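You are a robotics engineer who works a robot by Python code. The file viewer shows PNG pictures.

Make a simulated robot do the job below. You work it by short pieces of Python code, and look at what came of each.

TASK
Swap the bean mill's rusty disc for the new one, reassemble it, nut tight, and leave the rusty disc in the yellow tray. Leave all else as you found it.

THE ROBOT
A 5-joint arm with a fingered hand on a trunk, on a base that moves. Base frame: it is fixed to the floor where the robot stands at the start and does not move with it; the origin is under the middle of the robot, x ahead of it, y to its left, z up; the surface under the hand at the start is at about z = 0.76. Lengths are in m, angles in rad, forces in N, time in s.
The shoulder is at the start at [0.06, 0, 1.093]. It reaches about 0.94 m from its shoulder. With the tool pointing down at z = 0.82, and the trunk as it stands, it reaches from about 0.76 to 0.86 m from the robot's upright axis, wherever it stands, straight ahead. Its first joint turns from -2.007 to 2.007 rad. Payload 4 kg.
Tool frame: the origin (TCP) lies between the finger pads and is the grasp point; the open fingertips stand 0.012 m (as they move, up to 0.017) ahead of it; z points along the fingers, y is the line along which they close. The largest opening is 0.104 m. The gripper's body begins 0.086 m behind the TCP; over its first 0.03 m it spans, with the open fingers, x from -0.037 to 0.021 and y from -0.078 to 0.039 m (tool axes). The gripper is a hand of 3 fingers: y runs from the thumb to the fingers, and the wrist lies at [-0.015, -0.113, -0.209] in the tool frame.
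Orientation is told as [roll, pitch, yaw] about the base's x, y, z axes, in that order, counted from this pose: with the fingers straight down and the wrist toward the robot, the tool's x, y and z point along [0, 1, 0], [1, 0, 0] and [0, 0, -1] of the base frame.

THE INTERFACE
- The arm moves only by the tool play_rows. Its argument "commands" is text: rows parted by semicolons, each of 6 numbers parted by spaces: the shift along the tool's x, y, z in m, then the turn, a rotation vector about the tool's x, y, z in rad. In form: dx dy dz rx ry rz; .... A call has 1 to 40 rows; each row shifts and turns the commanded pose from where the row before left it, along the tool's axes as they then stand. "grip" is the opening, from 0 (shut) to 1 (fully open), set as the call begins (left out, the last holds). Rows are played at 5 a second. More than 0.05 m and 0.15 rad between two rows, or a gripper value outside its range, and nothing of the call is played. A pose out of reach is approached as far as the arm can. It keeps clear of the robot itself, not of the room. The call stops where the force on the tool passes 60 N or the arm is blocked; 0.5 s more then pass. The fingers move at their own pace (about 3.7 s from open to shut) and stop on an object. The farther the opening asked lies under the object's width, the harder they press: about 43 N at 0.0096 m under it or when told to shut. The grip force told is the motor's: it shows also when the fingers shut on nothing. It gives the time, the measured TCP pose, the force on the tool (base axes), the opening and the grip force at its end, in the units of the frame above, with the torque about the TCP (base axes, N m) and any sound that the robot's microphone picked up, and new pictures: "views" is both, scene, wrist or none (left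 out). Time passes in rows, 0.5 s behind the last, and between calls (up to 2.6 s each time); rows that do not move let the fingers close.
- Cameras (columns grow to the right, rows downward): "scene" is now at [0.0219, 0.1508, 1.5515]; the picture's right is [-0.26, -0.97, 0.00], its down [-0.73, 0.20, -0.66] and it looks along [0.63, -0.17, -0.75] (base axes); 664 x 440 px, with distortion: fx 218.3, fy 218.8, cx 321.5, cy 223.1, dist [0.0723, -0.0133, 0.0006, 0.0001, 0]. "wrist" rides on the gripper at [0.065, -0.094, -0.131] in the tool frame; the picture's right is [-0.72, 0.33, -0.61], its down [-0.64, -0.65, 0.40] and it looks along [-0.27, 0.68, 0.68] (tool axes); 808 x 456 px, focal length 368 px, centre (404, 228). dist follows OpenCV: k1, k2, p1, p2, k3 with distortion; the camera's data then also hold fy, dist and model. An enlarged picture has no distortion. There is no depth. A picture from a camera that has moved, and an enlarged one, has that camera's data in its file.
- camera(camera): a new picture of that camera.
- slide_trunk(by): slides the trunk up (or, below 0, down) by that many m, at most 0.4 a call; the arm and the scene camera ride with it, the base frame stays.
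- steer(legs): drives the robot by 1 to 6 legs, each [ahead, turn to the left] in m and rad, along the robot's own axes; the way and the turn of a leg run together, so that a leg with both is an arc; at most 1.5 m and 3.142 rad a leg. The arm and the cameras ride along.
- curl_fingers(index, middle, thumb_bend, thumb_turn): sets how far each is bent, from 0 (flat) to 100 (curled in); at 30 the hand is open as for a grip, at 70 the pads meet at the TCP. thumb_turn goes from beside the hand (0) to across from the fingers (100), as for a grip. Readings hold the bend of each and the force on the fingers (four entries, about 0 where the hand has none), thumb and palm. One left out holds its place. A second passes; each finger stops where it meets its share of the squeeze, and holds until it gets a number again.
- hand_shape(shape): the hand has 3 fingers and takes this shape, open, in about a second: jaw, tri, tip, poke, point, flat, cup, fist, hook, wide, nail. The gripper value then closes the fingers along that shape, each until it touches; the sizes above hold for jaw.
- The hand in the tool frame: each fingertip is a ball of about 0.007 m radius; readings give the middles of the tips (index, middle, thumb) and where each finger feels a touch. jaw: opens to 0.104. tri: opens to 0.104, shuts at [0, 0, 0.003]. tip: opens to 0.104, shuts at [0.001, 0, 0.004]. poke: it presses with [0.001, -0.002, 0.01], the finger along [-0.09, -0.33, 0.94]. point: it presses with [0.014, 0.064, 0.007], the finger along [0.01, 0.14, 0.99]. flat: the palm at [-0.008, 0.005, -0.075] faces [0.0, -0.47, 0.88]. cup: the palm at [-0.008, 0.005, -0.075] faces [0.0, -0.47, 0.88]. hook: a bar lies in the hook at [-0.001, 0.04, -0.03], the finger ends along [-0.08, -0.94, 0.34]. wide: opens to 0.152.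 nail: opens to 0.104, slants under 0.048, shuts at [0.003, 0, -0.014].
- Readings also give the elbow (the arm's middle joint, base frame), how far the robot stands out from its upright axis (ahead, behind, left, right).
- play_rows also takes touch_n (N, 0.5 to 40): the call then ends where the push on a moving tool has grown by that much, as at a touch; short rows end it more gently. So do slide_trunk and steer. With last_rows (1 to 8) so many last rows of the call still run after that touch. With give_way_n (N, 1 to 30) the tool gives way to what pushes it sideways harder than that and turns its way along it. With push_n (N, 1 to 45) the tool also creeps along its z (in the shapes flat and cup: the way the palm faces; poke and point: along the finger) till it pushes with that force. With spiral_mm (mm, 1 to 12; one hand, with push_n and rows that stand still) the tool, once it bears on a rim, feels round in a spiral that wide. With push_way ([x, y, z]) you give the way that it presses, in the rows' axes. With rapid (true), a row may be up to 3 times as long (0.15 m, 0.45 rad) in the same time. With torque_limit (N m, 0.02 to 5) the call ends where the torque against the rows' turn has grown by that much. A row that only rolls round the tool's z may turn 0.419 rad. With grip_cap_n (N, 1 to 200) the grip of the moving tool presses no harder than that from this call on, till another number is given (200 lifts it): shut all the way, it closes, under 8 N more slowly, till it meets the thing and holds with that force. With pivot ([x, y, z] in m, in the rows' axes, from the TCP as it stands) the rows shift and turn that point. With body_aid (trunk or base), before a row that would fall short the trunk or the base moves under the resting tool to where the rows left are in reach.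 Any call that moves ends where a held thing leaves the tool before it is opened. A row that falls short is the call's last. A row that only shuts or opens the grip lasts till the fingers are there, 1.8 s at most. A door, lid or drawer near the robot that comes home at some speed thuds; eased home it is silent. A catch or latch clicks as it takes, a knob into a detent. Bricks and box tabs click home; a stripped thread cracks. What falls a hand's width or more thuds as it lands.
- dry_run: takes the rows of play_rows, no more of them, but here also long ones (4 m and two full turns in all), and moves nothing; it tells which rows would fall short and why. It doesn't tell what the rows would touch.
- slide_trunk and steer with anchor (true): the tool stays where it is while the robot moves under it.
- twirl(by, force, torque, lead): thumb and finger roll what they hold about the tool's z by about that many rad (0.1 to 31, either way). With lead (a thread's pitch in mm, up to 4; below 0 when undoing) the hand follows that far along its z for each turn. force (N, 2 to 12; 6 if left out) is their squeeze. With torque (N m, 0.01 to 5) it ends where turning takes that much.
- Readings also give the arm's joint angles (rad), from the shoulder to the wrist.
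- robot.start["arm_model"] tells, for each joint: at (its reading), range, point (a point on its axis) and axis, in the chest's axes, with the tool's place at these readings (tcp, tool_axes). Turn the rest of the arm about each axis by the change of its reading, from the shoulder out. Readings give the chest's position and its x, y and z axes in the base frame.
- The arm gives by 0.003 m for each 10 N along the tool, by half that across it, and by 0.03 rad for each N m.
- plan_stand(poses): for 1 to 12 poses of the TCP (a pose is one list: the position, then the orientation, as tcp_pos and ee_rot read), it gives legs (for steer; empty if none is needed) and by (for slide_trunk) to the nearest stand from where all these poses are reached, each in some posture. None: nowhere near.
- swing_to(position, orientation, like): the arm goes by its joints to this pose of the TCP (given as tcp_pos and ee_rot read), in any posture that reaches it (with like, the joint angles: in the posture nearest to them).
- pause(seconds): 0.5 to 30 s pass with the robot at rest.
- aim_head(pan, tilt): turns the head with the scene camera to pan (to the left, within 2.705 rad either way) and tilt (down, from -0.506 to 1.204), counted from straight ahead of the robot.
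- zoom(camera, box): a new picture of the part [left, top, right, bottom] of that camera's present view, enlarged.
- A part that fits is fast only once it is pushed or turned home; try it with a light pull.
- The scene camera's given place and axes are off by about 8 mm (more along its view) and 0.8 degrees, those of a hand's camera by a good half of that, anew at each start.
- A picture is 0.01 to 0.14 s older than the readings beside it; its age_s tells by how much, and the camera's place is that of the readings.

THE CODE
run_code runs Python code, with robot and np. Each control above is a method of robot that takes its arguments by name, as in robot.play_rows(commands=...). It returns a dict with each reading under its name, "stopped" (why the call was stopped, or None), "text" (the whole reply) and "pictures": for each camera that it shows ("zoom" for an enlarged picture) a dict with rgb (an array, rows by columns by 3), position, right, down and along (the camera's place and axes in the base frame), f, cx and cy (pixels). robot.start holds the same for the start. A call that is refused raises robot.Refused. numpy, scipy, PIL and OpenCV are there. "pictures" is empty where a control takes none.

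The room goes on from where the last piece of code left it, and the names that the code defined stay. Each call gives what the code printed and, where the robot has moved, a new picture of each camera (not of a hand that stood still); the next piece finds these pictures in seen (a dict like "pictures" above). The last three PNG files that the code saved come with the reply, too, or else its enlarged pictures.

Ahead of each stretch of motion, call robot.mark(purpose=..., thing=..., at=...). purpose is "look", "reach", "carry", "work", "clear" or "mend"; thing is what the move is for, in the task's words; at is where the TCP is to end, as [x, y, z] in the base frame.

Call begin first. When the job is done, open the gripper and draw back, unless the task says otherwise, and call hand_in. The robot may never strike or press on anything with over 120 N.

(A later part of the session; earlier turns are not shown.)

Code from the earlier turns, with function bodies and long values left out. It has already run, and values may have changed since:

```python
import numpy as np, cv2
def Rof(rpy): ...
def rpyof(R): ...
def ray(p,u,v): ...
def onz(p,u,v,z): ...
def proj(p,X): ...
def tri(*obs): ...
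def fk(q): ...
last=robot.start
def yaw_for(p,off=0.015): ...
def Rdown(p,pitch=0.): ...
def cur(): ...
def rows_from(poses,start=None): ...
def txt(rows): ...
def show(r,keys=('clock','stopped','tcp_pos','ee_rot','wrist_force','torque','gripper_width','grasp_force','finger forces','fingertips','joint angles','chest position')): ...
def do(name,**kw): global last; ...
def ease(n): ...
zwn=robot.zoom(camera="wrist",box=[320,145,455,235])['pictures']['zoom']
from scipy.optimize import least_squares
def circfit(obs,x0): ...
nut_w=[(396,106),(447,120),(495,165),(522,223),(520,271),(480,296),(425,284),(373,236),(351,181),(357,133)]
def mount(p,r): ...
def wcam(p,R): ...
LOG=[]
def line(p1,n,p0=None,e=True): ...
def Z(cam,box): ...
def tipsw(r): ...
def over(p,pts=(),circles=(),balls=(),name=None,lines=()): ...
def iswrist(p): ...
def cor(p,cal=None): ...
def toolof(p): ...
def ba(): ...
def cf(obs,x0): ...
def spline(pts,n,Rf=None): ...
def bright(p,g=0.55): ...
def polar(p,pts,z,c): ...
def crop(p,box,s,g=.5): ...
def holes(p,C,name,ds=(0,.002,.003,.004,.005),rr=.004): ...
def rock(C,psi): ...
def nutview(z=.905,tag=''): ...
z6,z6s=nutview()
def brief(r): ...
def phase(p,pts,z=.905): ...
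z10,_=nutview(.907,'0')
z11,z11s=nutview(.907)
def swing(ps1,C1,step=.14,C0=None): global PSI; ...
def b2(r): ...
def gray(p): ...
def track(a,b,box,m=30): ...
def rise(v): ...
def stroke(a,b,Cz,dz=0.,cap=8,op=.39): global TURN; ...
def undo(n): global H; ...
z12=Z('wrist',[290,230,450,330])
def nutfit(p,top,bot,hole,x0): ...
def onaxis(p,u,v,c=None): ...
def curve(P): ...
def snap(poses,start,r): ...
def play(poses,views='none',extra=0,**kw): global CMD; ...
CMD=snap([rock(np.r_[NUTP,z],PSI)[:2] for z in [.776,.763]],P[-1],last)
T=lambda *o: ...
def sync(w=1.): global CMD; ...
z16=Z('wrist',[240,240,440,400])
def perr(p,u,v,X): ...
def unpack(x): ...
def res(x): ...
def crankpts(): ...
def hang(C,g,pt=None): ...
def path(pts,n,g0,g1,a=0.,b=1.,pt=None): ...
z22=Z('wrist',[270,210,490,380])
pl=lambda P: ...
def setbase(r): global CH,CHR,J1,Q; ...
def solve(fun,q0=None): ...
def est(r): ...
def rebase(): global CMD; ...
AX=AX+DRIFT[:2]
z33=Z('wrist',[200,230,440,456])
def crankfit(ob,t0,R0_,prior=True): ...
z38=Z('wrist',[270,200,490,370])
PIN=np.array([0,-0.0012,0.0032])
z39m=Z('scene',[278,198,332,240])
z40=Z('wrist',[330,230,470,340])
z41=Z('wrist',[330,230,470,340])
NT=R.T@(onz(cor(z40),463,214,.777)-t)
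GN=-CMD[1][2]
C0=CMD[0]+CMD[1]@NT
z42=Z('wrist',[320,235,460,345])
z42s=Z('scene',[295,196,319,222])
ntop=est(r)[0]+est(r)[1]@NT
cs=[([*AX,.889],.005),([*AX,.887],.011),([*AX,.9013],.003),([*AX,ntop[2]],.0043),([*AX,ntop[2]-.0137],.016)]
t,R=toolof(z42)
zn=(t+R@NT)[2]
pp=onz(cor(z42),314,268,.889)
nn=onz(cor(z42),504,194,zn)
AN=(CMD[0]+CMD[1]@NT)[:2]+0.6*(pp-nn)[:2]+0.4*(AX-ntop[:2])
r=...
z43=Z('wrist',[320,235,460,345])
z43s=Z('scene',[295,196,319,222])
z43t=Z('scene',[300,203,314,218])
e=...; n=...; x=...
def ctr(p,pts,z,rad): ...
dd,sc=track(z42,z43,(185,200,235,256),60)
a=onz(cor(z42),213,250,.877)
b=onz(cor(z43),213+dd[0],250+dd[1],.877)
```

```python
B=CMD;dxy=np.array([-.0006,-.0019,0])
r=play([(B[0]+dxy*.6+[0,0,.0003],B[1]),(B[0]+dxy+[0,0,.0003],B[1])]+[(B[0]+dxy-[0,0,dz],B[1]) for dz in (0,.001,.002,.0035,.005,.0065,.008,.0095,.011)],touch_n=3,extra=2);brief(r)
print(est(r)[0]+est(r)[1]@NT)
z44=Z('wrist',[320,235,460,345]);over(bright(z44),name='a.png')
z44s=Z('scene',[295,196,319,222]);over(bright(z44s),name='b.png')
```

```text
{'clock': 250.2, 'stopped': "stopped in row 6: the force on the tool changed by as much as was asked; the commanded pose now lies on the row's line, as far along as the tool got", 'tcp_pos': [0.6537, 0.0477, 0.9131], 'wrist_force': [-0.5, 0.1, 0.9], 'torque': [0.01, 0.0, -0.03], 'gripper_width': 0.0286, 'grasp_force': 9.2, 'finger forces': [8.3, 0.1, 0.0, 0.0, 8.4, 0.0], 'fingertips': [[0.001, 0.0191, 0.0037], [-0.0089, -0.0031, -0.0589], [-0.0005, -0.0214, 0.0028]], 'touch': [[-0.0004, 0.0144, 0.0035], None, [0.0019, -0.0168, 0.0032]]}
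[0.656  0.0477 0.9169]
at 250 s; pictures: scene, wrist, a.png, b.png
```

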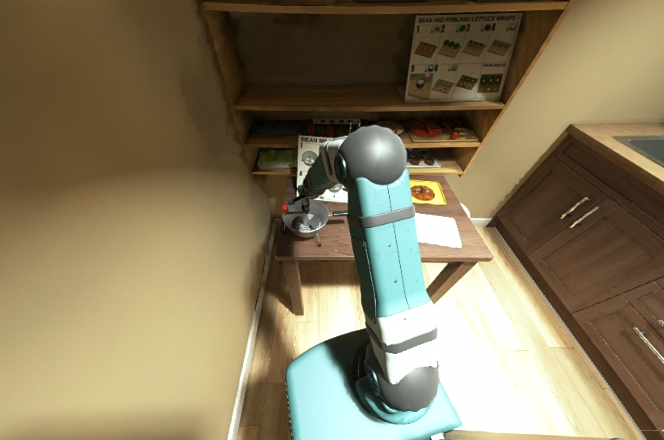

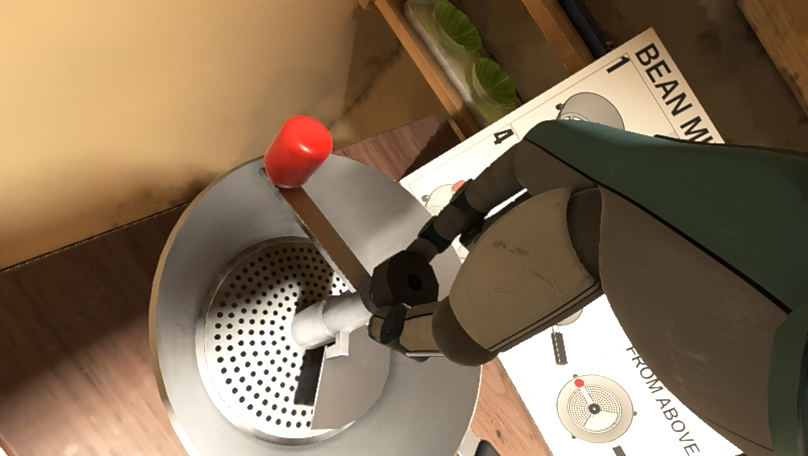

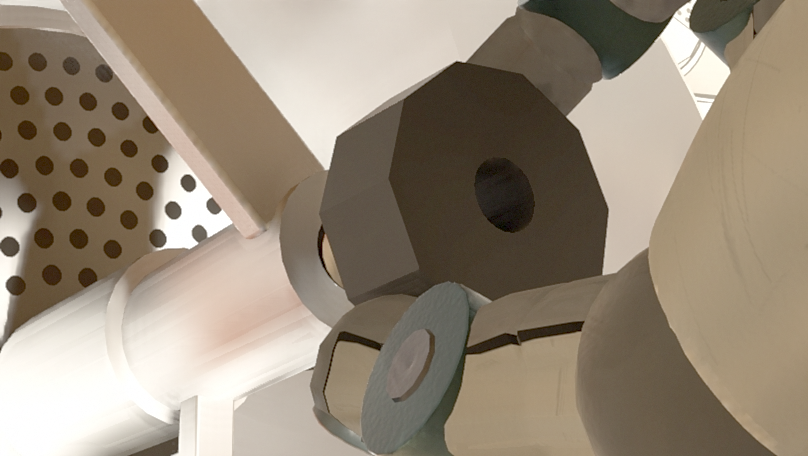

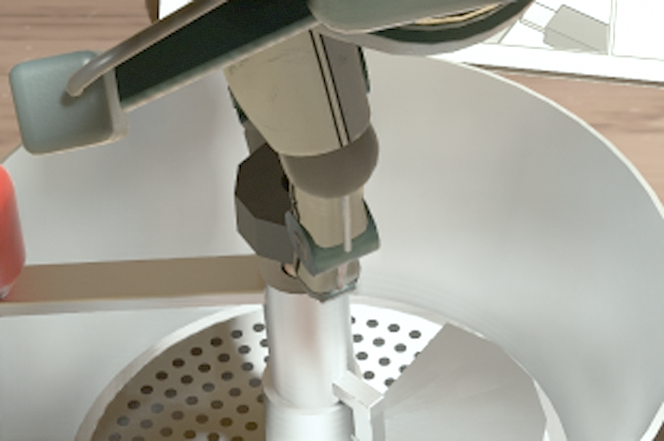

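```python
R44=last
from scipy.ndimage import map_coordinates
def edgefit(p,C,rad,angs,w=.0012,free=False):
    p=cor(p);G=gray(p);C=np.array(C,float)
    for it in range(3):
        X=[]
        for a in np.radians(angs):
            rr=rad+np.linspace(-w,w,61);d=np.array([np.cos(a),np.sin(a),0]);U=proj(p,C+rr[:,None]*d)
            g=np.abs(np.gradient(map_coordinates(G,[U[:,1],U[:,0]],order=1)));X.append(C+rr[g.argmax()]*d)
        X=np.array(X);s=least_squares(lambda c:(np.hypot(*(X[:,:2]-c[:2]).T)-(c[2] if free else rad))/.0001,np.r_[C[:2],rad],loss='cauchy',x_scale=.001)
        C[:2]=s.x[:2];rad=s.x[2] if free else rad;w*=.7
    return C,rad,X
c42=np.r_[ctr(z42,[(240,245),(250,205),(290,184),(260,310),(300,343)],.887,.011)[0],.887]
c44=np.r_[ctr(z44,[(280,232),(290,193),(322,171),(300,297),(328,324)],.887,.011)[0],.887]
print(c42,c44)
h42=edgefit(z42,c42,.011,np.arange(35,240,6),free=True);h44=edgefit(z44,c44,h42[1],np.arange(65,215,6));print(h42[:2],h44[:2])
s42=edgefit(z42,[.6576,.0496,.889],.005,np.arange(80,170,6),w=.0005);print(s42[:2])
over(cor(crop(z42,(220,160,400,360),3)),pts=list(h42[2])+list(s42[2]),circles=[(s42[0],.005),([.6576,.0496,.887],.005)],name='a.png')
over(cor(crop(z44,(250,150,430,350),3)),pts=list(h44[2]),name='b.png')
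for z_ in (.9163,.9173,.9183): print(z_,onz(cor(z44),505,195,z_)[:2]-h44[0][:2],ctr(z44s,[(234,195),(240,163),(254,220),(284,226)],z_,.016)[0]-[.657,.049])
print('post rel hub top',onz(cor(z12),378,255,.9013)[:2],onaxis(z12,378,255),onaxis(z12,279,248))
```

```text
[0.6595 0.0495 0.887 ] [0.6605 0.0483 0.887 ]
(array([0.6591, 0.0496, 0.887 ]), np.float64(0.010810951911434212)) (array([0.6602, 0.0485, 0.887 ]), np.float64(0.010810951911434212))
(array([0.6576, 0.0496, 0.889 ]), 0.005)
0.9163 [-0.0006 -0.0017] [-0.0003  0.0004]
0.9173 [-0.0015 -0.0012] [-0.0013  0.0006]
0.9183 [-0.0024 -0.0008] [-0.0023  0.0007]
post rel hub top [0.657  0.0494] [0.6568 0.0494 0.9015] [0.6569 0.0501 0.8873]
at 250 s; pictures: a.png, b.png
```

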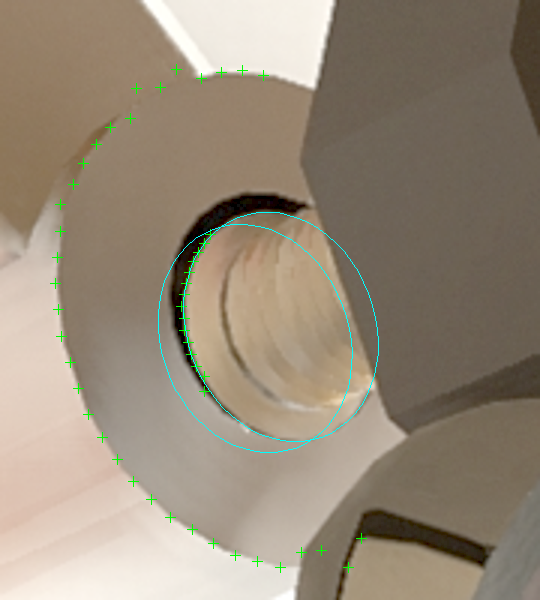

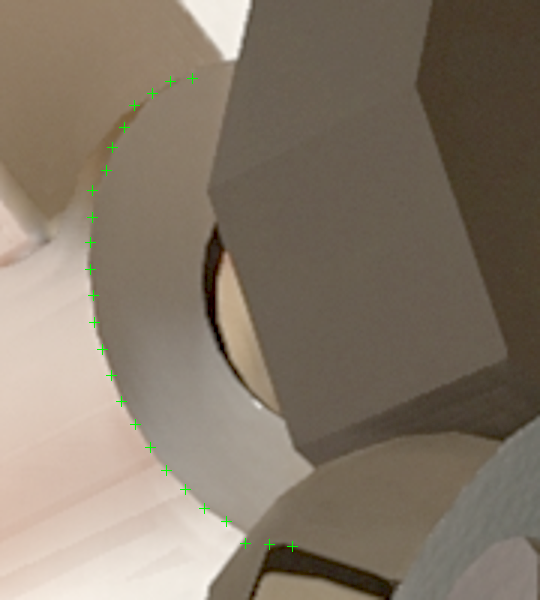

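```python
B=CMD;dxy=np.array([.0017,.0002,0])
r=play([(B[0]+dxy*.6+[0,0,.0003],B[1]),(B[0]+dxy+[0,0,.0003],B[1])]+[(B[0]+dxy-[0,0,dz],B[1]) for dz in (0,.001,.002,.0035,.005,.0065,.008,.0095,.011)],touch_n=3,extra=2);brief(r)
print(est(r)[0]+est(r)[1]@NT)
z45=Z('wrist',[320,235,460,345]);over(bright(z45),name='a.png')
z45s=Z('scene',[295,196,319,222]);over(bright(z45s),name='b.png')
```

```text
{'clock': 252.9, 'stopped': "stopped in row 11: the force on the tool changed by as much as was asked; the commanded pose now lies on the row's line, as far along as the tool got", 'tcp_pos': [0.6567, 0.0469, 0.9048], 'wrist_force': [0.7, 0.0, -0.8], 'torque': [0.0, -0.04, -0.01], 'gripper_width': 0.0291, 'grasp_force': 9.2, 'finger forces': [7.9, 0.0, 0.1, 0.0, 7.7, 0.0], 'fingertips': [[0.0017, 0.0207, 0.0034], [-0.0089, -0.0031, -0.0589], [0.0013, -0.0215, 0.0035]], 'touch': [[-0.0006, 0.0153, 0.0042], None, [0.0019, -0.0159, 0.0027]]}
[0.6586 0.0474 0.9083]
at 253 s; pictures: scene, wrist, a.png, b.png
```

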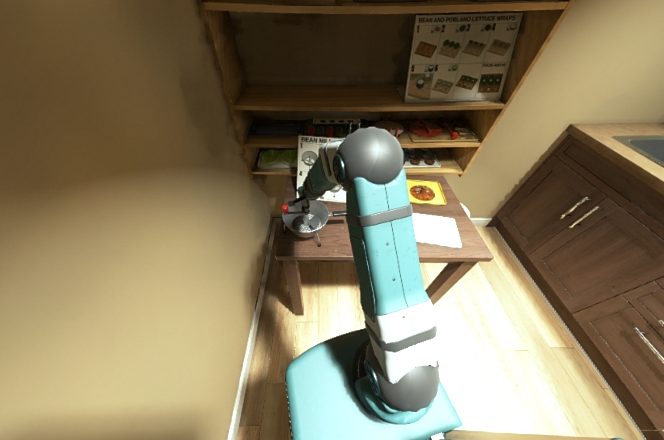

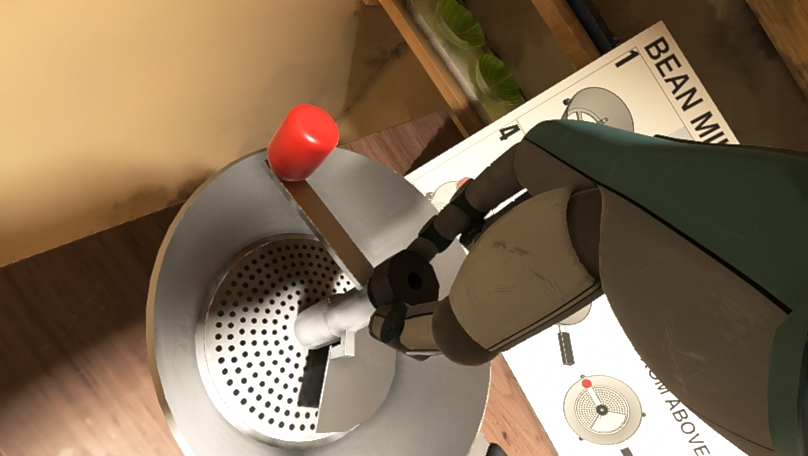

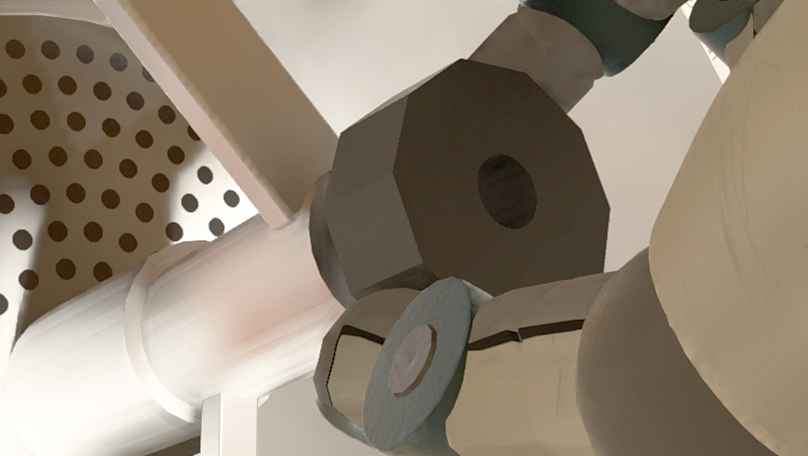

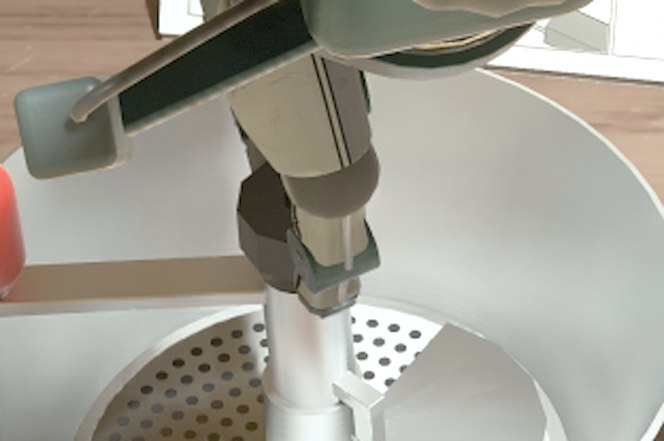

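```python
robot.mark(purpose="work",thing="nut",at=[*AX,0.902])
sync(.5)
C0=CMD[0]+CMD[1]@PIN;print(C0)
AX=np.array([0.6556,0.0476])
PSI=.02
r=play([rock(C0-[0,0,.0009],PSI)[:2]]+swing(-.30,C0-[0,0,.001],step=.08,C0=C0-[0,0,.0009]),grip_cap_n=7,grip=0,extra=2);brief(r)
z46=Z('wrist',[330,230,470,340]);over(bright(z46,.45),name='a.png')
z46s=Z('scene',[295,196,319,222]);over(bright(z46s),name='b.png')
```

```text
sync [ 0.001  -0.0002  0.0003] [ 0.0001 -0.0013 -0.004 ]
[0.6551 0.0473 0.9017]
{'clock': 254.8, 'tcp_pos': [0.6562, 0.0476, 0.9035], 'wrist_force': [0.5, 0.0, -0.1], 'mean force': [-0.15, -0.13, 0.52], 'torque': [-0.02, -0.06, 0.01], 'gripper_width': 0.0282, 'grasp_force': 6.8, 'finger forces': [6.7, 0.1, 0.0, 0.1, 6.7, 0.1], 'fingertips': [[0.0002, 0.0204, 0.0041], [-0.0089, -0.0031, -0.0589], [-0.0002, -0.0219, 0.0024]], 'touch': [[0.0009, 0.0159, 0.0041], None, [-0.001, -0.0161, 0.0027]]}
at 255 s; pictures: scene, wrist, a.png, b.png
```

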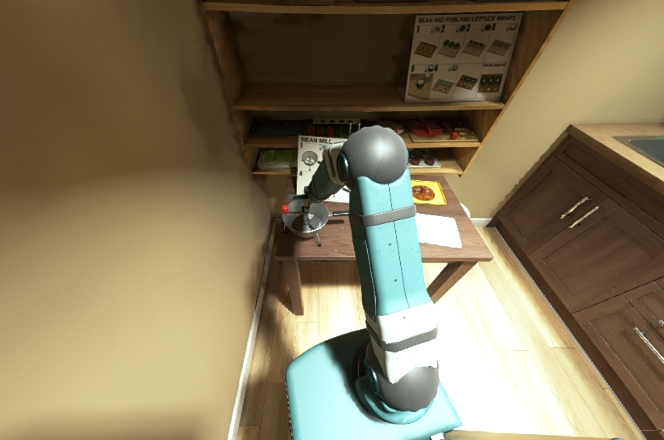

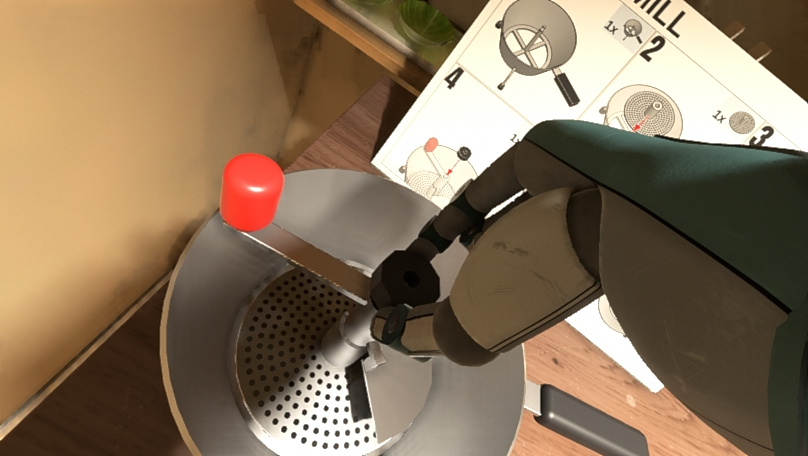

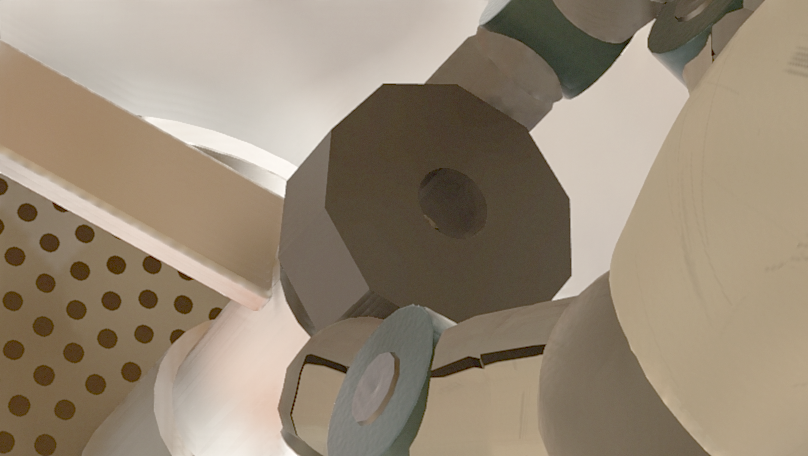

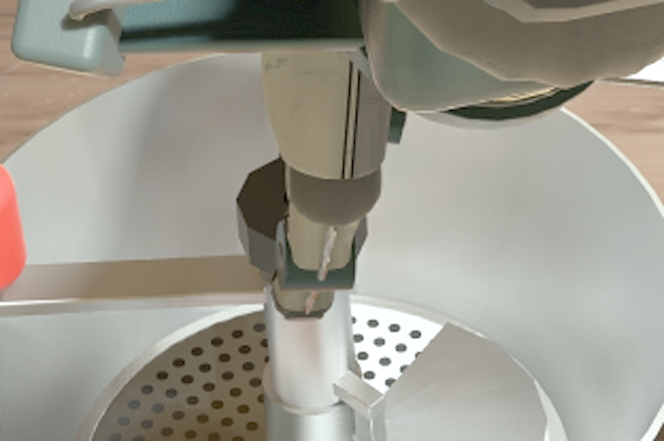

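```python
print(nutfit(z46,[(383,84),(457,84),(527,129),(569,199),(571,276),(331,129),(325,206),(370,290)],[(286,182),(278,255),(312,333)],(452,203),[*AX,.909]))
print(nutfit(z45,[(462,59),(528,72),(582,129),(610,210),(408,96),(393,173),(421,263)],[(341,132),(324,209),(355,297)],(507,191),[*AX,.909]))
print(nutfit(z6,[(371,83),(440,80),(502,115),(543,175),(545,239),(504,286),(430,297),(359,259),(317,190),(324,123)],[(297,173),(289,235),(325,302)],(433,183),[*AX,.906]))
```

```text
(array([ 0.6591,  0.0474,  0.9091,  0.0044, -0.0158,  0.081 ]), array([-0.0158, -0.0044,  0.9999]), np.float64(4.3309083129908))
(array([ 0.6573,  0.0481,  0.9084, -0.0129, -0.0213,  0.3128]), array([-0.0213,  0.0129,  0.9997]), np.float64(4.857377381302285))
(array([ 0.6576,  0.0475,  0.9047,  0.0037, -0.023 , -0.0752]), array([-0.023 , -0.0037,  0.9997]), np.float64(3.3731194529230777))
at 255 s; pictures: none, as the robot has not moved
```

```python
r=play(swing(-.635,C0-[0,0,.0012],step=.14));b2(r)
U=[];TT=0.655
def doup(n,cap=8):
    global TT
    for k in range(n):
        z=.9022-min(TT/6.283*.00125,.0033)
        r=play([CMD]+swing(.635,np.r_[AX,z],step=.30),grip=.39,rapid=True)
        assert r['stopped'] is None
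        p,R=est(r);globals()['CMD']=(CMD[0]+.25*(p-CMD[0]),CMD[1])
        v=Z('wrist',[300,230,460,330]);U.append(v);h=rise(v);print(len(U),'turns',round(TT/6.283,2),'h',round(h[0],2),h[1:])
        if h[4]<.85 or abs(h[2][1])>20: print('check');return
        r=play([CMD]*3+swing(-.635,np.r_[AX,z-.0011],step=.21),grip=0,grip_cap_n=cap,rapid=True);b2(r);TT+=1.27
        if r['stopped'] or r['torque'][2]>.085 or r['fingertips'][0][0]-r['fingertips'][2][0]>.0035: print('resists');return
doup(5)
over(bright(U[0]),name='a.png');over(bright(U[-1]),name='b.png')
```

```text
256.3 None F [1.9, 1.0, 1.3] T [-0.02, -0.03, 0.01] w 0.0282 ff 2.8 2.1 tips [-0.0001, 0.0203, 0.0042] [0.0007, -0.0222, 0.0025] 
1 turns 0.1 h 2.06 (array([-0.7331,  3.8885]), array([17.7063,  7.9459]), 0.982, 0.993)
262.6 None F [1.9, 0.8, 0.9] T [-0.02, -0.05, 0.06] w 0.0259 ff 7.9 7.1 tips [-0.0005, 0.0185, 0.0039] [-0.0004, -0.022, 0.0026] 
2 turns 0.31 h 1.81 (array([ 2.167 , -2.1262]), array([18.6712, -0.7401]), 0.983, 0.993)
269.2 None F [0.3, 0.5, 0.6] T [0.01, -0.01, 0.0] w 0.0254 ff 8.0 7.6 tips [-0.0003, 0.0187, 0.0039] [0.0002, -0.021, 0.0034] 
3 turns 0.51 h 1.57 (array([8.7182, 2.281 ]), array([23.5291,  5.9794]), 0.985, 0.99)
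275.8 None F [2.7, 0.6, 0.2] T [-0.01, -0.02, 0.04] w 0.0262 ff 8.8 6.6 tips [-0.0001, 0.0186, 0.0035] [-0.0007, -0.0219, 0.0029] 
4 turns 0.71 h 1.47 (array([10.911 , -1.5209]), array([24.9726,  0.9237]), 0.978, 0.992)
282.3 None F [1.1, 1.6, 0.1] T [-0.01, 0.02, 0.02] w 0.029 ff 6.3 6.7 tips [0.0005, 0.019, 0.0028] [-0.0003, -0.0207, 0.0029] 
5 turns 0.91 h 1.36 (array([-1.6304, -3.7852]), array([10.4395, -1.5078]), 0.982, 0.99)
288.7 None F [1.9, -0.2, 0.5] T [-0.07, 0.0, 0.03] w 0.0273 ff 7.3 5.8 tips [0.0003, 0.0201, 0.0047] [-0.0001, -0.0212, 0.0032]
at 289 s; pictures: scene, wrist, a.png, b.png
```

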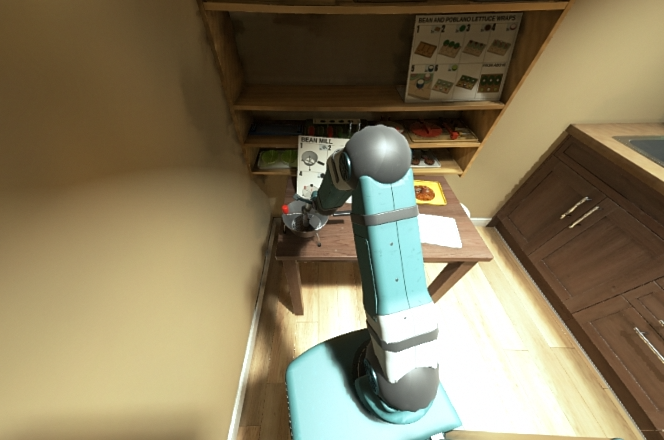

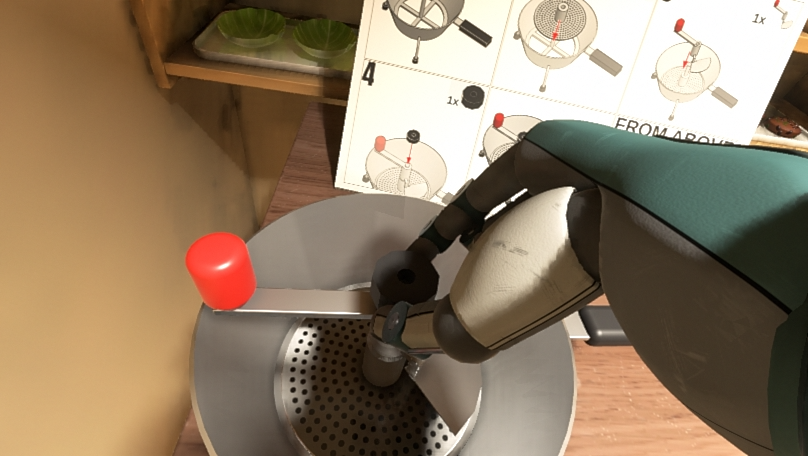

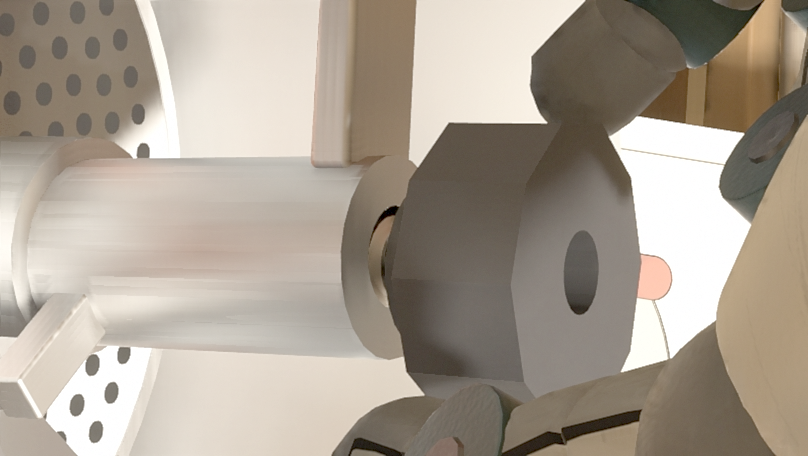

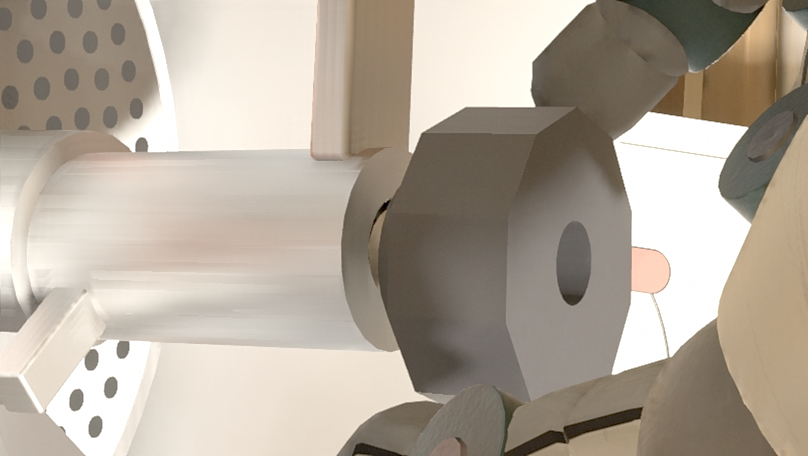

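```python
AX=AX+[.0005,.0002]
doup(11)
over(bright(U[-1]),name='a.png')
zz=Z('scene',[275,195,345,250]);over(cor(zz),pts=[[0.5625,0.014,0.765],[0.6745,0.147,0.765]],name='b.png')
z47=Z('wrist',[330,230,470,340]);over(bright(z47,.45),name='c.png')
```

```text
6 turns 1.11 h 1.16 (array([ 8.4324, -2.8768]), array([19.5465, -0.3031]), 0.987, 0.988)
295.2 None F [-0.2, 1.7, 0.5] T [-0.05, -0.01, 0.05] w 0.0263 ff 6.6 7.3 tips [0.0008, 0.02, 0.0042] [0.0014, -0.0207, 0.0032] 
7 turns 1.32 h 0.98 (array([13.117 ,  6.2732]), array([22.9584,  9.2505]), 0.981, 0.992)
301.8 None F [1.3, 1.0, 1.2] T [-0.03, -0.03, 0.02] w 0.0272 ff 7.5 6.2 tips [0.0005, 0.0194, 0.0038] [0.0002, -0.021, 0.0028] 
8 turns 1.52 h 0.59 (array([12.0538, -2.1111]), array([18.3664, -0.9469]), 0.982, 0.99)
308.1 None F [0.2, 0.8, 2.0] T [-0.03, 0.01, 0.02] w 0.0245 ff 8.2 8.0 tips [0.0001, 0.0186, 0.0038] [-0.0003, -0.0217, 0.0027] 
9 turns 1.72 h 0.47 (array([16.7637, -0.6135]), array([22.3297,  1.2453]), 0.987, 0.99)
314.5 None F [-1.1, 0.8, 0.8] T [-0.05, 0.0, 0.02] w 0.026 ff 6.7 8.3 tips [-0.0004, 0.02, 0.0044] [0.0002, -0.021, 0.003] 
10 turns 1.92 h 0.14 (array([26.1436,  5.1743]), array([29.4724,  6.6011]), 0.984, 0.985)
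320.9 None F [1.5, 2.2, 0.8] T [0.0, -0.01, 0.04] w 0.0256 ff 7.9 7.4 tips [0.0005, 0.0196, 0.0038] [0.0002, -0.0215, 0.0038] 
11 turns 2.13 h 0.01 (array([22.3339,  6.0306]), array([24.2495,  7.4441]), 0.98, 0.989)
327.4 None F [1.1, 0.4, 0.8] T [-0.02, 0.0, 0.07] w 0.0264 ff 7.9 7.9 tips [0.0005, 0.0191, 0.0041] [-0.0005, -0.0212, 0.0028] 
12 turns 2.33 h -0.3 (array([21.711 ,  4.4307]), array([20.7717,  6.2165]), 0.982, 0.993)
333.9 None F [2.3, 0.2, 1.1] T [-0.06, 0.0, 0.02] w 0.0213 ff 9.0 7.4 tips [-0.0001, 0.0186, 0.0053] [0.0, -0.022, 0.0024] 
13 turns 2.53 h -0.58 (array([28.4192, -1.6068]), array([25.5156,  0.4229]), 0.98, 0.985)
340.0 None F [-0.2, -2.2, 0.2] T [-0.03, -0.05, 0.04] w 0.0231 ff 8.4 7.1 tips [-0.0003, 0.019, 0.0043] [-0.0001, -0.0218, 0.003] 
14 turns 2.73 h -0.83 (array([29.3325,  7.3856]), array([24.2201,  9.231 ]), 0.985, 0.993)
346.3 None F [2.4, -0.3, 0.9] T [-0.03, -0.04, 0.03] w 0.026 ff 8.8 6.0 tips [0.0001, 0.0194, 0.0042] [0.0001, -0.0218, 0.0028] 
15 turns 2.93 h -0.93 (array([20.8605, 11.9636]), array([14.1212, 13.8265]), 0.983, 0.993)
352.8 None F [2.8, 1.4, -0.7] T [-0.03, -0.04, 0.09] w 0.0278 ff 8.1 7.1 tips [0.0008, 0.0192, 0.0041] [0.0013, -0.022, 0.0027] 
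resists
at 353 s; pictures: scene, wrist, a.png, b.png, c.png
```

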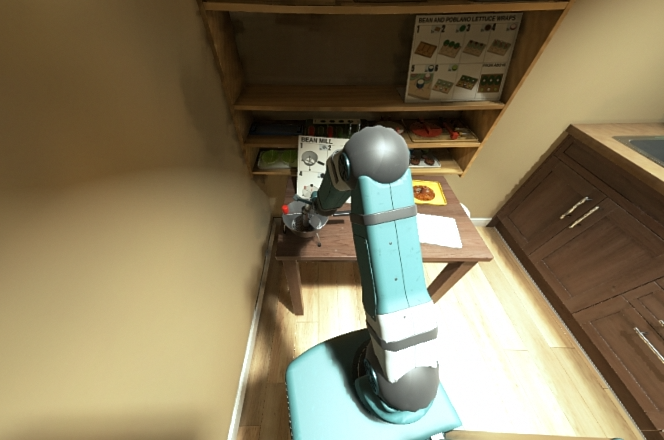

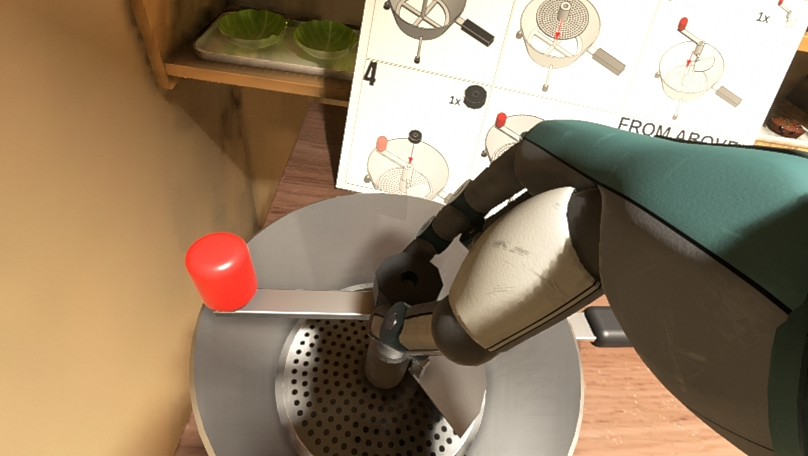

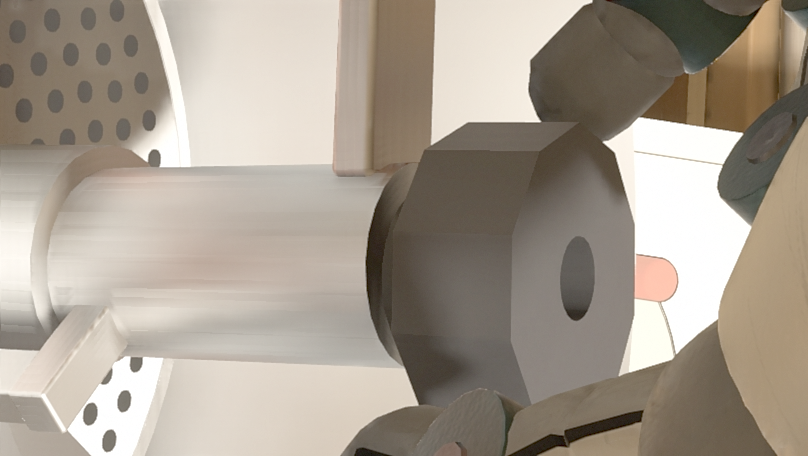

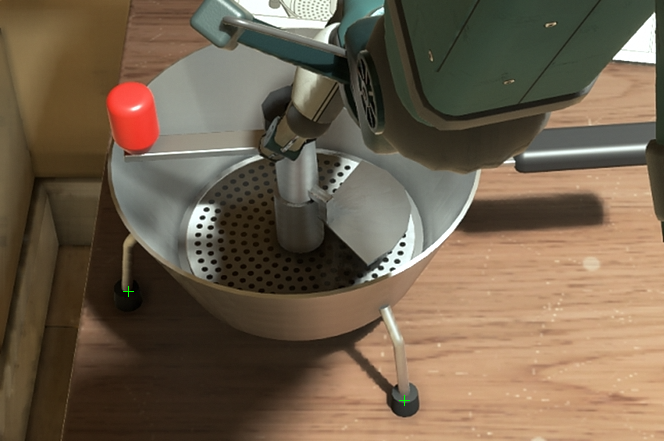

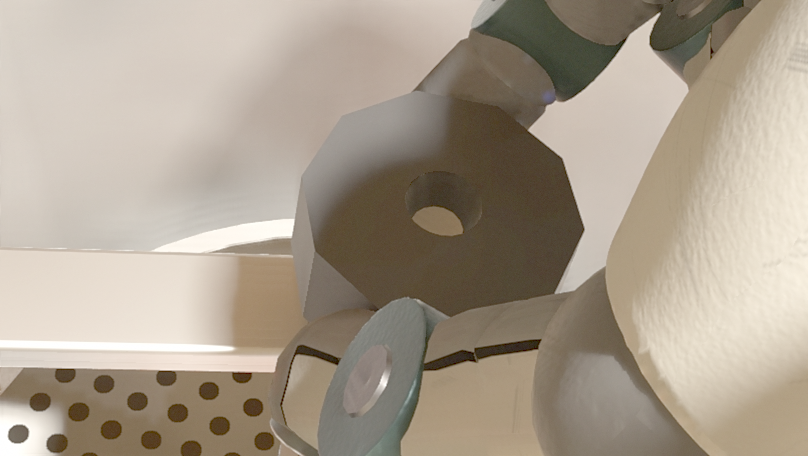

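```python
c_,ph=phase(z47,[(342,116),(417,91),(499,107),(562,158),(584,229),(301,177),(315,251)],.9057);print(c_,ph)
YAW=yaw_for(AX)
cands=[np.radians(ph+18+36*k)-YAW for k in range(-3,3)];a=min(cands,key=lambda c:abs(c-.38));print(a)
ZN=.8995
r=play([CMD]+swing(a,np.r_[AX,ZN],step=.26),grip=.39,rapid=True);sync(.4)
def nshot(name):
    v=Z('wrist',[330,230,470,340]);over(bright(v,.45),name=name);return v
z48=nshot('a.png')
r=play([],extra=5,grip=0,grip_cap_n=17);brief(r)
Cd=np.r_[AX,ZN-.002]
r=play([rock(Cd,PSI)[:2]]+swing(a-.35,Cd,step=.08,C0=Cd),torque_limit=.28);brief(r)
z49=nshot('b.png')
zz=Z('scene',[275,195,345,250]);over(cor(zz),pts=[[0.5625,0.014,0.765],[0.6745,0.147,0.765]],name='c.png')
```

```text
[0.6577 0.0476] 33.3
0.21218206772642792
sync [-0.0007  0.0003 -0.0002] [ 0.002  -0.0048 -0.0032]
{'clock': 357.4, 'tcp_pos': [0.6572, 0.0498, 0.9021], 'wrist_force': [1.9, 2.7, 0.3], 'mean force': [0.94, 1.0, -0.1], 'torque': [0.01, -0.03, 0.04], 'gripper_width': 0.0268, 'grasp_force': 16.8, 'finger forces': [16.6, 0.0, 0.0, 0.1, 13.9, 0.1], 'fingertips': [[-0.0004, 0.0186, 0.0042], [-0.0081, -0.0042, -0.0556], [0.0014, -0.0206, 0.0025]], 'touch': [[-0.001, 0.0149, 0.004], None, [-0.0016, -0.0174, 0.0028]]}
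{'clock': 359.4, 'tcp_pos': [0.6566, 0.0486, 0.8998], 'wrist_force': [1.3, 0.2, 2.1], 'torque': [-0.02, -0.02, 0.18], 'gripper_width': 0.0268, 'grasp_force': 16.4, 'finger forces': [16.5, 0.1, 0.0, 0.1, 15.0, 0.0], 'fingertips': [[0.0001, 0.0183, 0.0037], [-0.0081, -0.0029, -0.0577], [-0.0038, -0.0216, 0.002]], 'touch': [[-0.0005, 0.0139, 0.0039], None, [-0.0035, -0.0157, 0.0024]]}
at 359 s; pictures: scene, wrist, a.png, b.png, c.png
```

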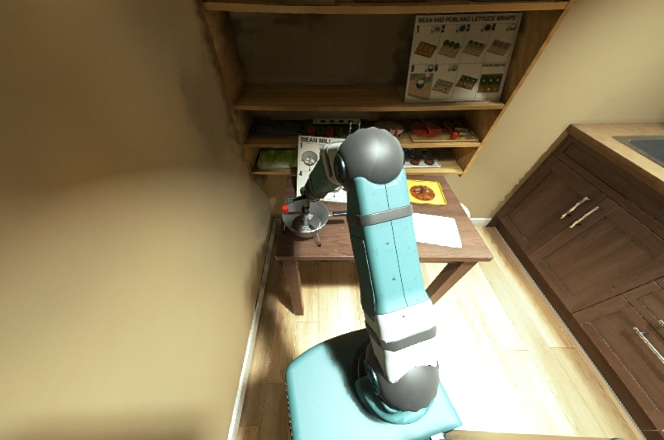

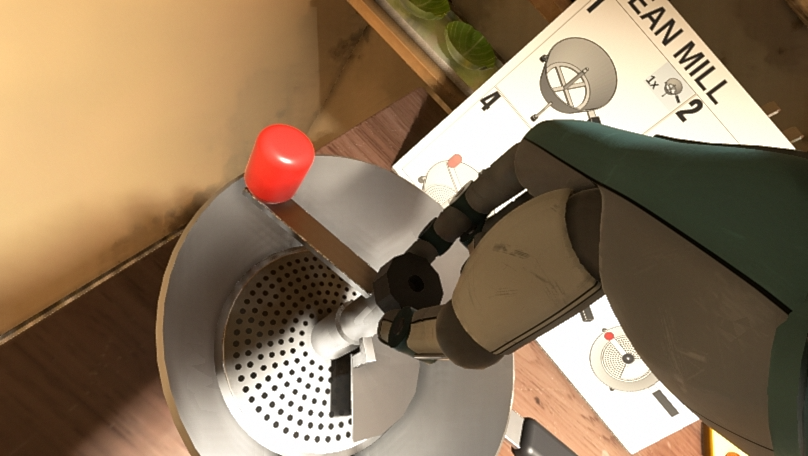

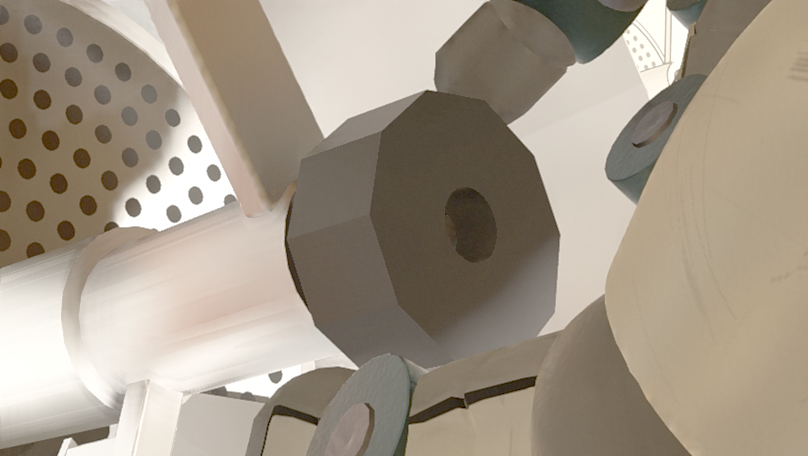

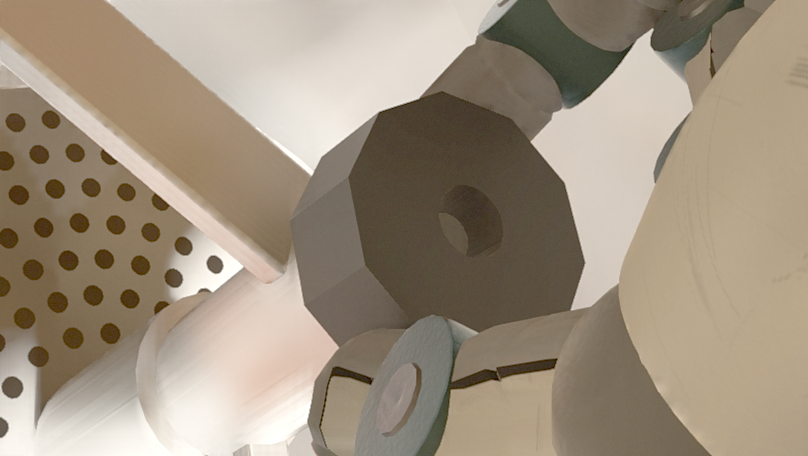

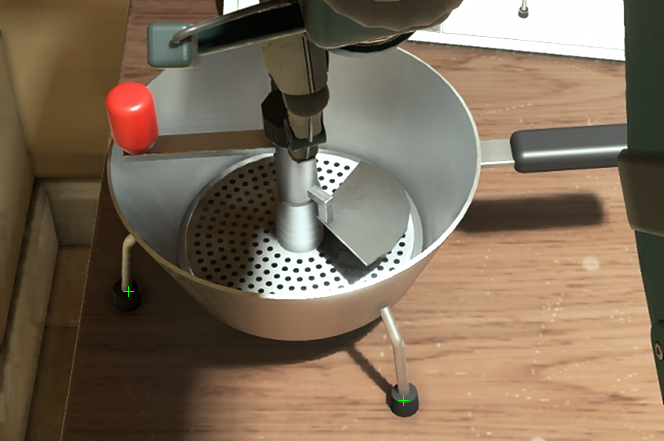

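```python
print(phase(z48,[(426,90),(484,99),(534,156),(560,236),(555,312),(381,131),(370,215),(399,306)],.9057))
print(phase(z49,[(441,92),(510,117),(566,184),(584,263),(378,112),(349,178),(365,266)],.9057))
print(phase(zwn,nut_w,.9057),'+6.3 for the turn of the mill')
print(last['text'])
c9=crop(z49,(410,165,530,280),5,.45);holes(c9,onz(cor(z49),471,221,.9057),'a.png',(0,.004))
```

```text
(array([0.6571, 0.0489]), 33.5)
(array([0.6579, 0.0484]), 32.2)
(array([0.6659, 0.0371]), 19.3) +6.3 for the turn of the mill
clock: 359.4
tcp_pos: [0.6566, 0.0486, 0.8998]
ee_rot: [0.099, -0.003, -0.082]
wrist_force: [1.3, 0.2, 2.1]
torque: [-0.02, -0.02, 0.18]
gripper_width: 0.0268
grasp_force: 16.4
shape: tip
bend: [61.0, 100.0, 58.0, 100.0]
finger forces: [16.5, 0.1, 0.0, 0.1, 15.0, 0.0]
fingertips: [[0.0001, 0.0183, 0.0037], [-0.0081, -0.0029, -0.0577], [-0.0038, -0.0216, 0.002]]
touch: [[-0.0005, 0.0139, 0.0039], -, [-0.0035, -0.0157, 0.0024]]
joint angles: [-0.042, 0.597, 0.0, 1.836, 0.0, 0.054, 0.162]
elbow: [0.2783, 0.0117, 1.3506]
joints allow a turn about the tool's z of: [0.0, 0.0]
trunk travel left (down, up): [-0.606, 0.384]
robot x, y, heading: [0.0009, 0.0012, 0.008]
stands out: [0.703, 0.286, 0.326, 0.326]
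chest position: [0.0003, -0.0, 1.092]
chest axes: [[1.0, 0.0042, -0.0001], [-0.0042, 1.0, -0.0001], [0.0001, 0.0001, 1.0]]
head pan, tilt: [-0.264, 0.855]
at 359 s; pictures: a.png
```

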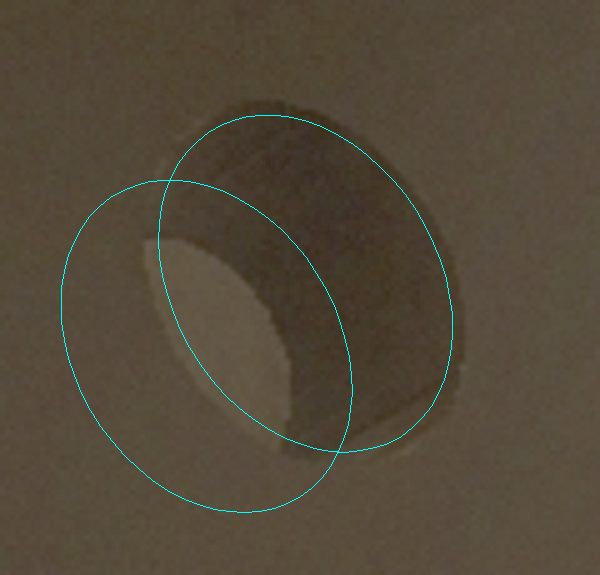

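```python
Cd2=Cd-[0,0,.0007]
r=play(swing(PSI-.2,Cd2,step=.06,C0=Cd),grip=0,grip_cap_n=21,torque_limit=.16,extra=2);brief(r)
z50=nshot('b.png')
zz=Z('scene',[275,195,345,250]);over(cor(zz),pts=[[0.5625,0.014,0.765],[0.6745,0.147,0.765]],name='c.png')
```

```text
{'clock': 360.9, 'tcp_pos': [0.6572, 0.0489, 0.9002], 'wrist_force': [0.1, -1.1, 3.0], 'mean force': [1.06, -0.27, 3.09], 'torque': [-0.03, 0.0, 0.26], 'gripper_width': 0.0253, 'grasp_force': 21.0, 'finger forces': [20.8, 0.0, 0.1, 0.0, 20.1, 0.0], 'fingertips': [[0.0001, 0.0183, 0.0037], [-0.0081, -0.0029, -0.0577], [-0.0023, -0.0213, 0.0018]], 'touch': [[0.0004, 0.0153, 0.004], None, [-0.0012, -0.0164, 0.0019]]}
at 361 s; pictures: scene, wrist, b.png, c.png
```

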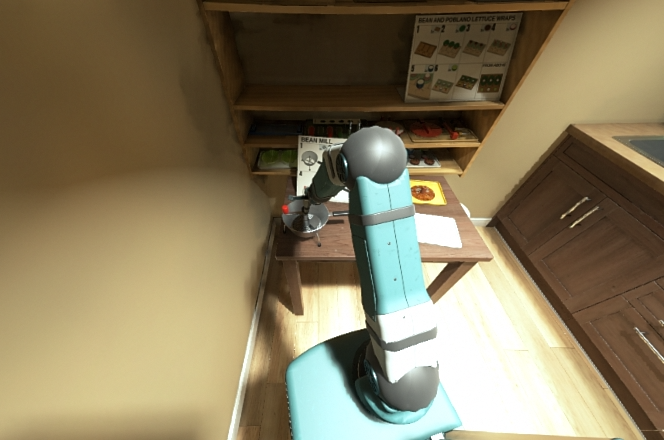

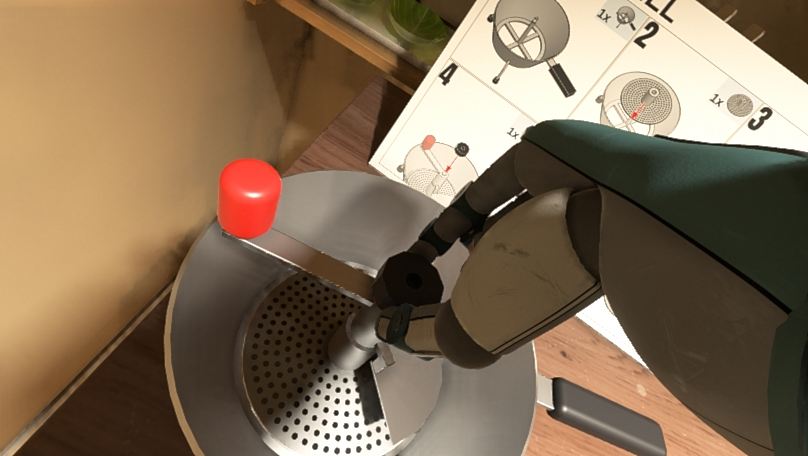

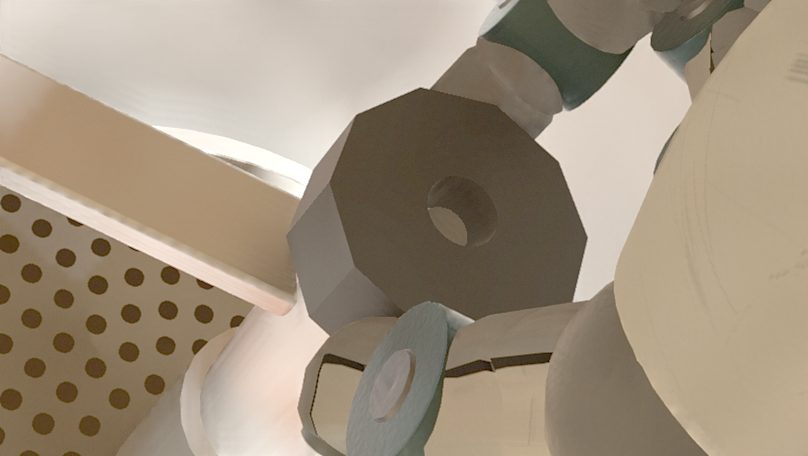

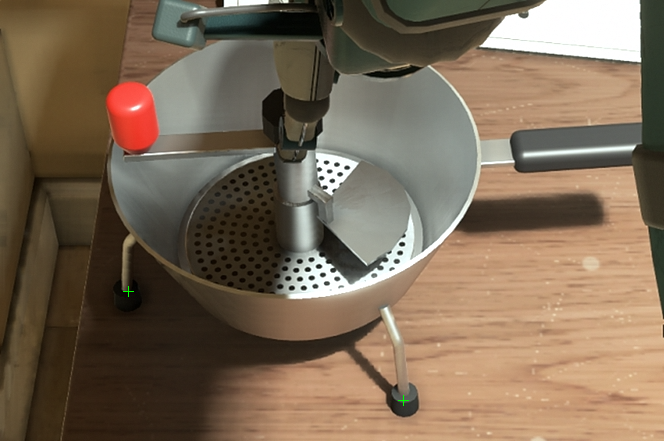

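```python
print(phase(z50,[(420,87),(496,105),(558,161),(587,238),(356,114),(331,183),(355,266)],.9057))
print([ (r['clock'],[l for l in r['text'].split('\n') if 'sound' in l or 'heard' in l]) for r in LOG if 'sound' in r['text'] or 'heard' in r['text']])
print(set(k for r in LOG for k in r))
```

```text
(array([0.6569, 0.0485]), 24.1)
[]
{'head pan, tilt', 'fingertips', 'trunk travel left (down, up)', 'clock', 'wrist_force', 'stopped in row 11', 'pictures', 'robot x, y, heading', 'chest axes', 'stopped in row 8', 'stopped in row 7', 'stopped in row 5', 'grasp_force', 'finger forces', 'joint angles', 'stopped in row 23', "joints allow a turn about the tool's z of", 'bend', 'torque', 'ee_rot', 'elbow', 'stopped in row 6', 'mean force', 'stopped', 'stands out', 'chest position', 'tcp_pos', 'stopped in row 17', 'touch', 'gripper_width', 'text', 'shape'}
at 361 s; pictures: none, as the robot has not moved
```

```python
Cd3=Cd2-[0,0,.0004]
r=play(swing(PSI-.14,Cd3,step=.06,C0=Cd2),grip=0,grip_cap_n=24,torque_limit=.12,extra=2);brief(r)
z51=nshot('b.png')
zz=Z('scene',[275,195,345,250]);over(cor(zz),pts=[[0.5625,0.014,0.765],[0.6745,0.147,0.765]],name='c.png')
```

```text
{'clock': 362.2, 'tcp_pos': [0.6541, 0.0482, 0.8997], 'wrist_force': [0.3, -3.8, 2.0], 'mean force': [1.27, -3.05, 1.89], 'torque': [-0.05, -0.04, 0.24], 'gripper_width': 0.0255, 'grasp_force': 23.9, 'finger forces': [24.6, 0.0, 0.0, 0.1, 22.4, 0.1], 'fingertips': [[0.003, 0.0178, 0.0037], [-0.0081, -0.0029, -0.0577], [-0.0007, -0.0202, 0.0021]], 'touch': [[0.0014, 0.015, 0.0043], None, [-0.0003, -0.0162, 0.0018]]}
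at 362 s; pictures: scene, wrist, b.png, c.png
```

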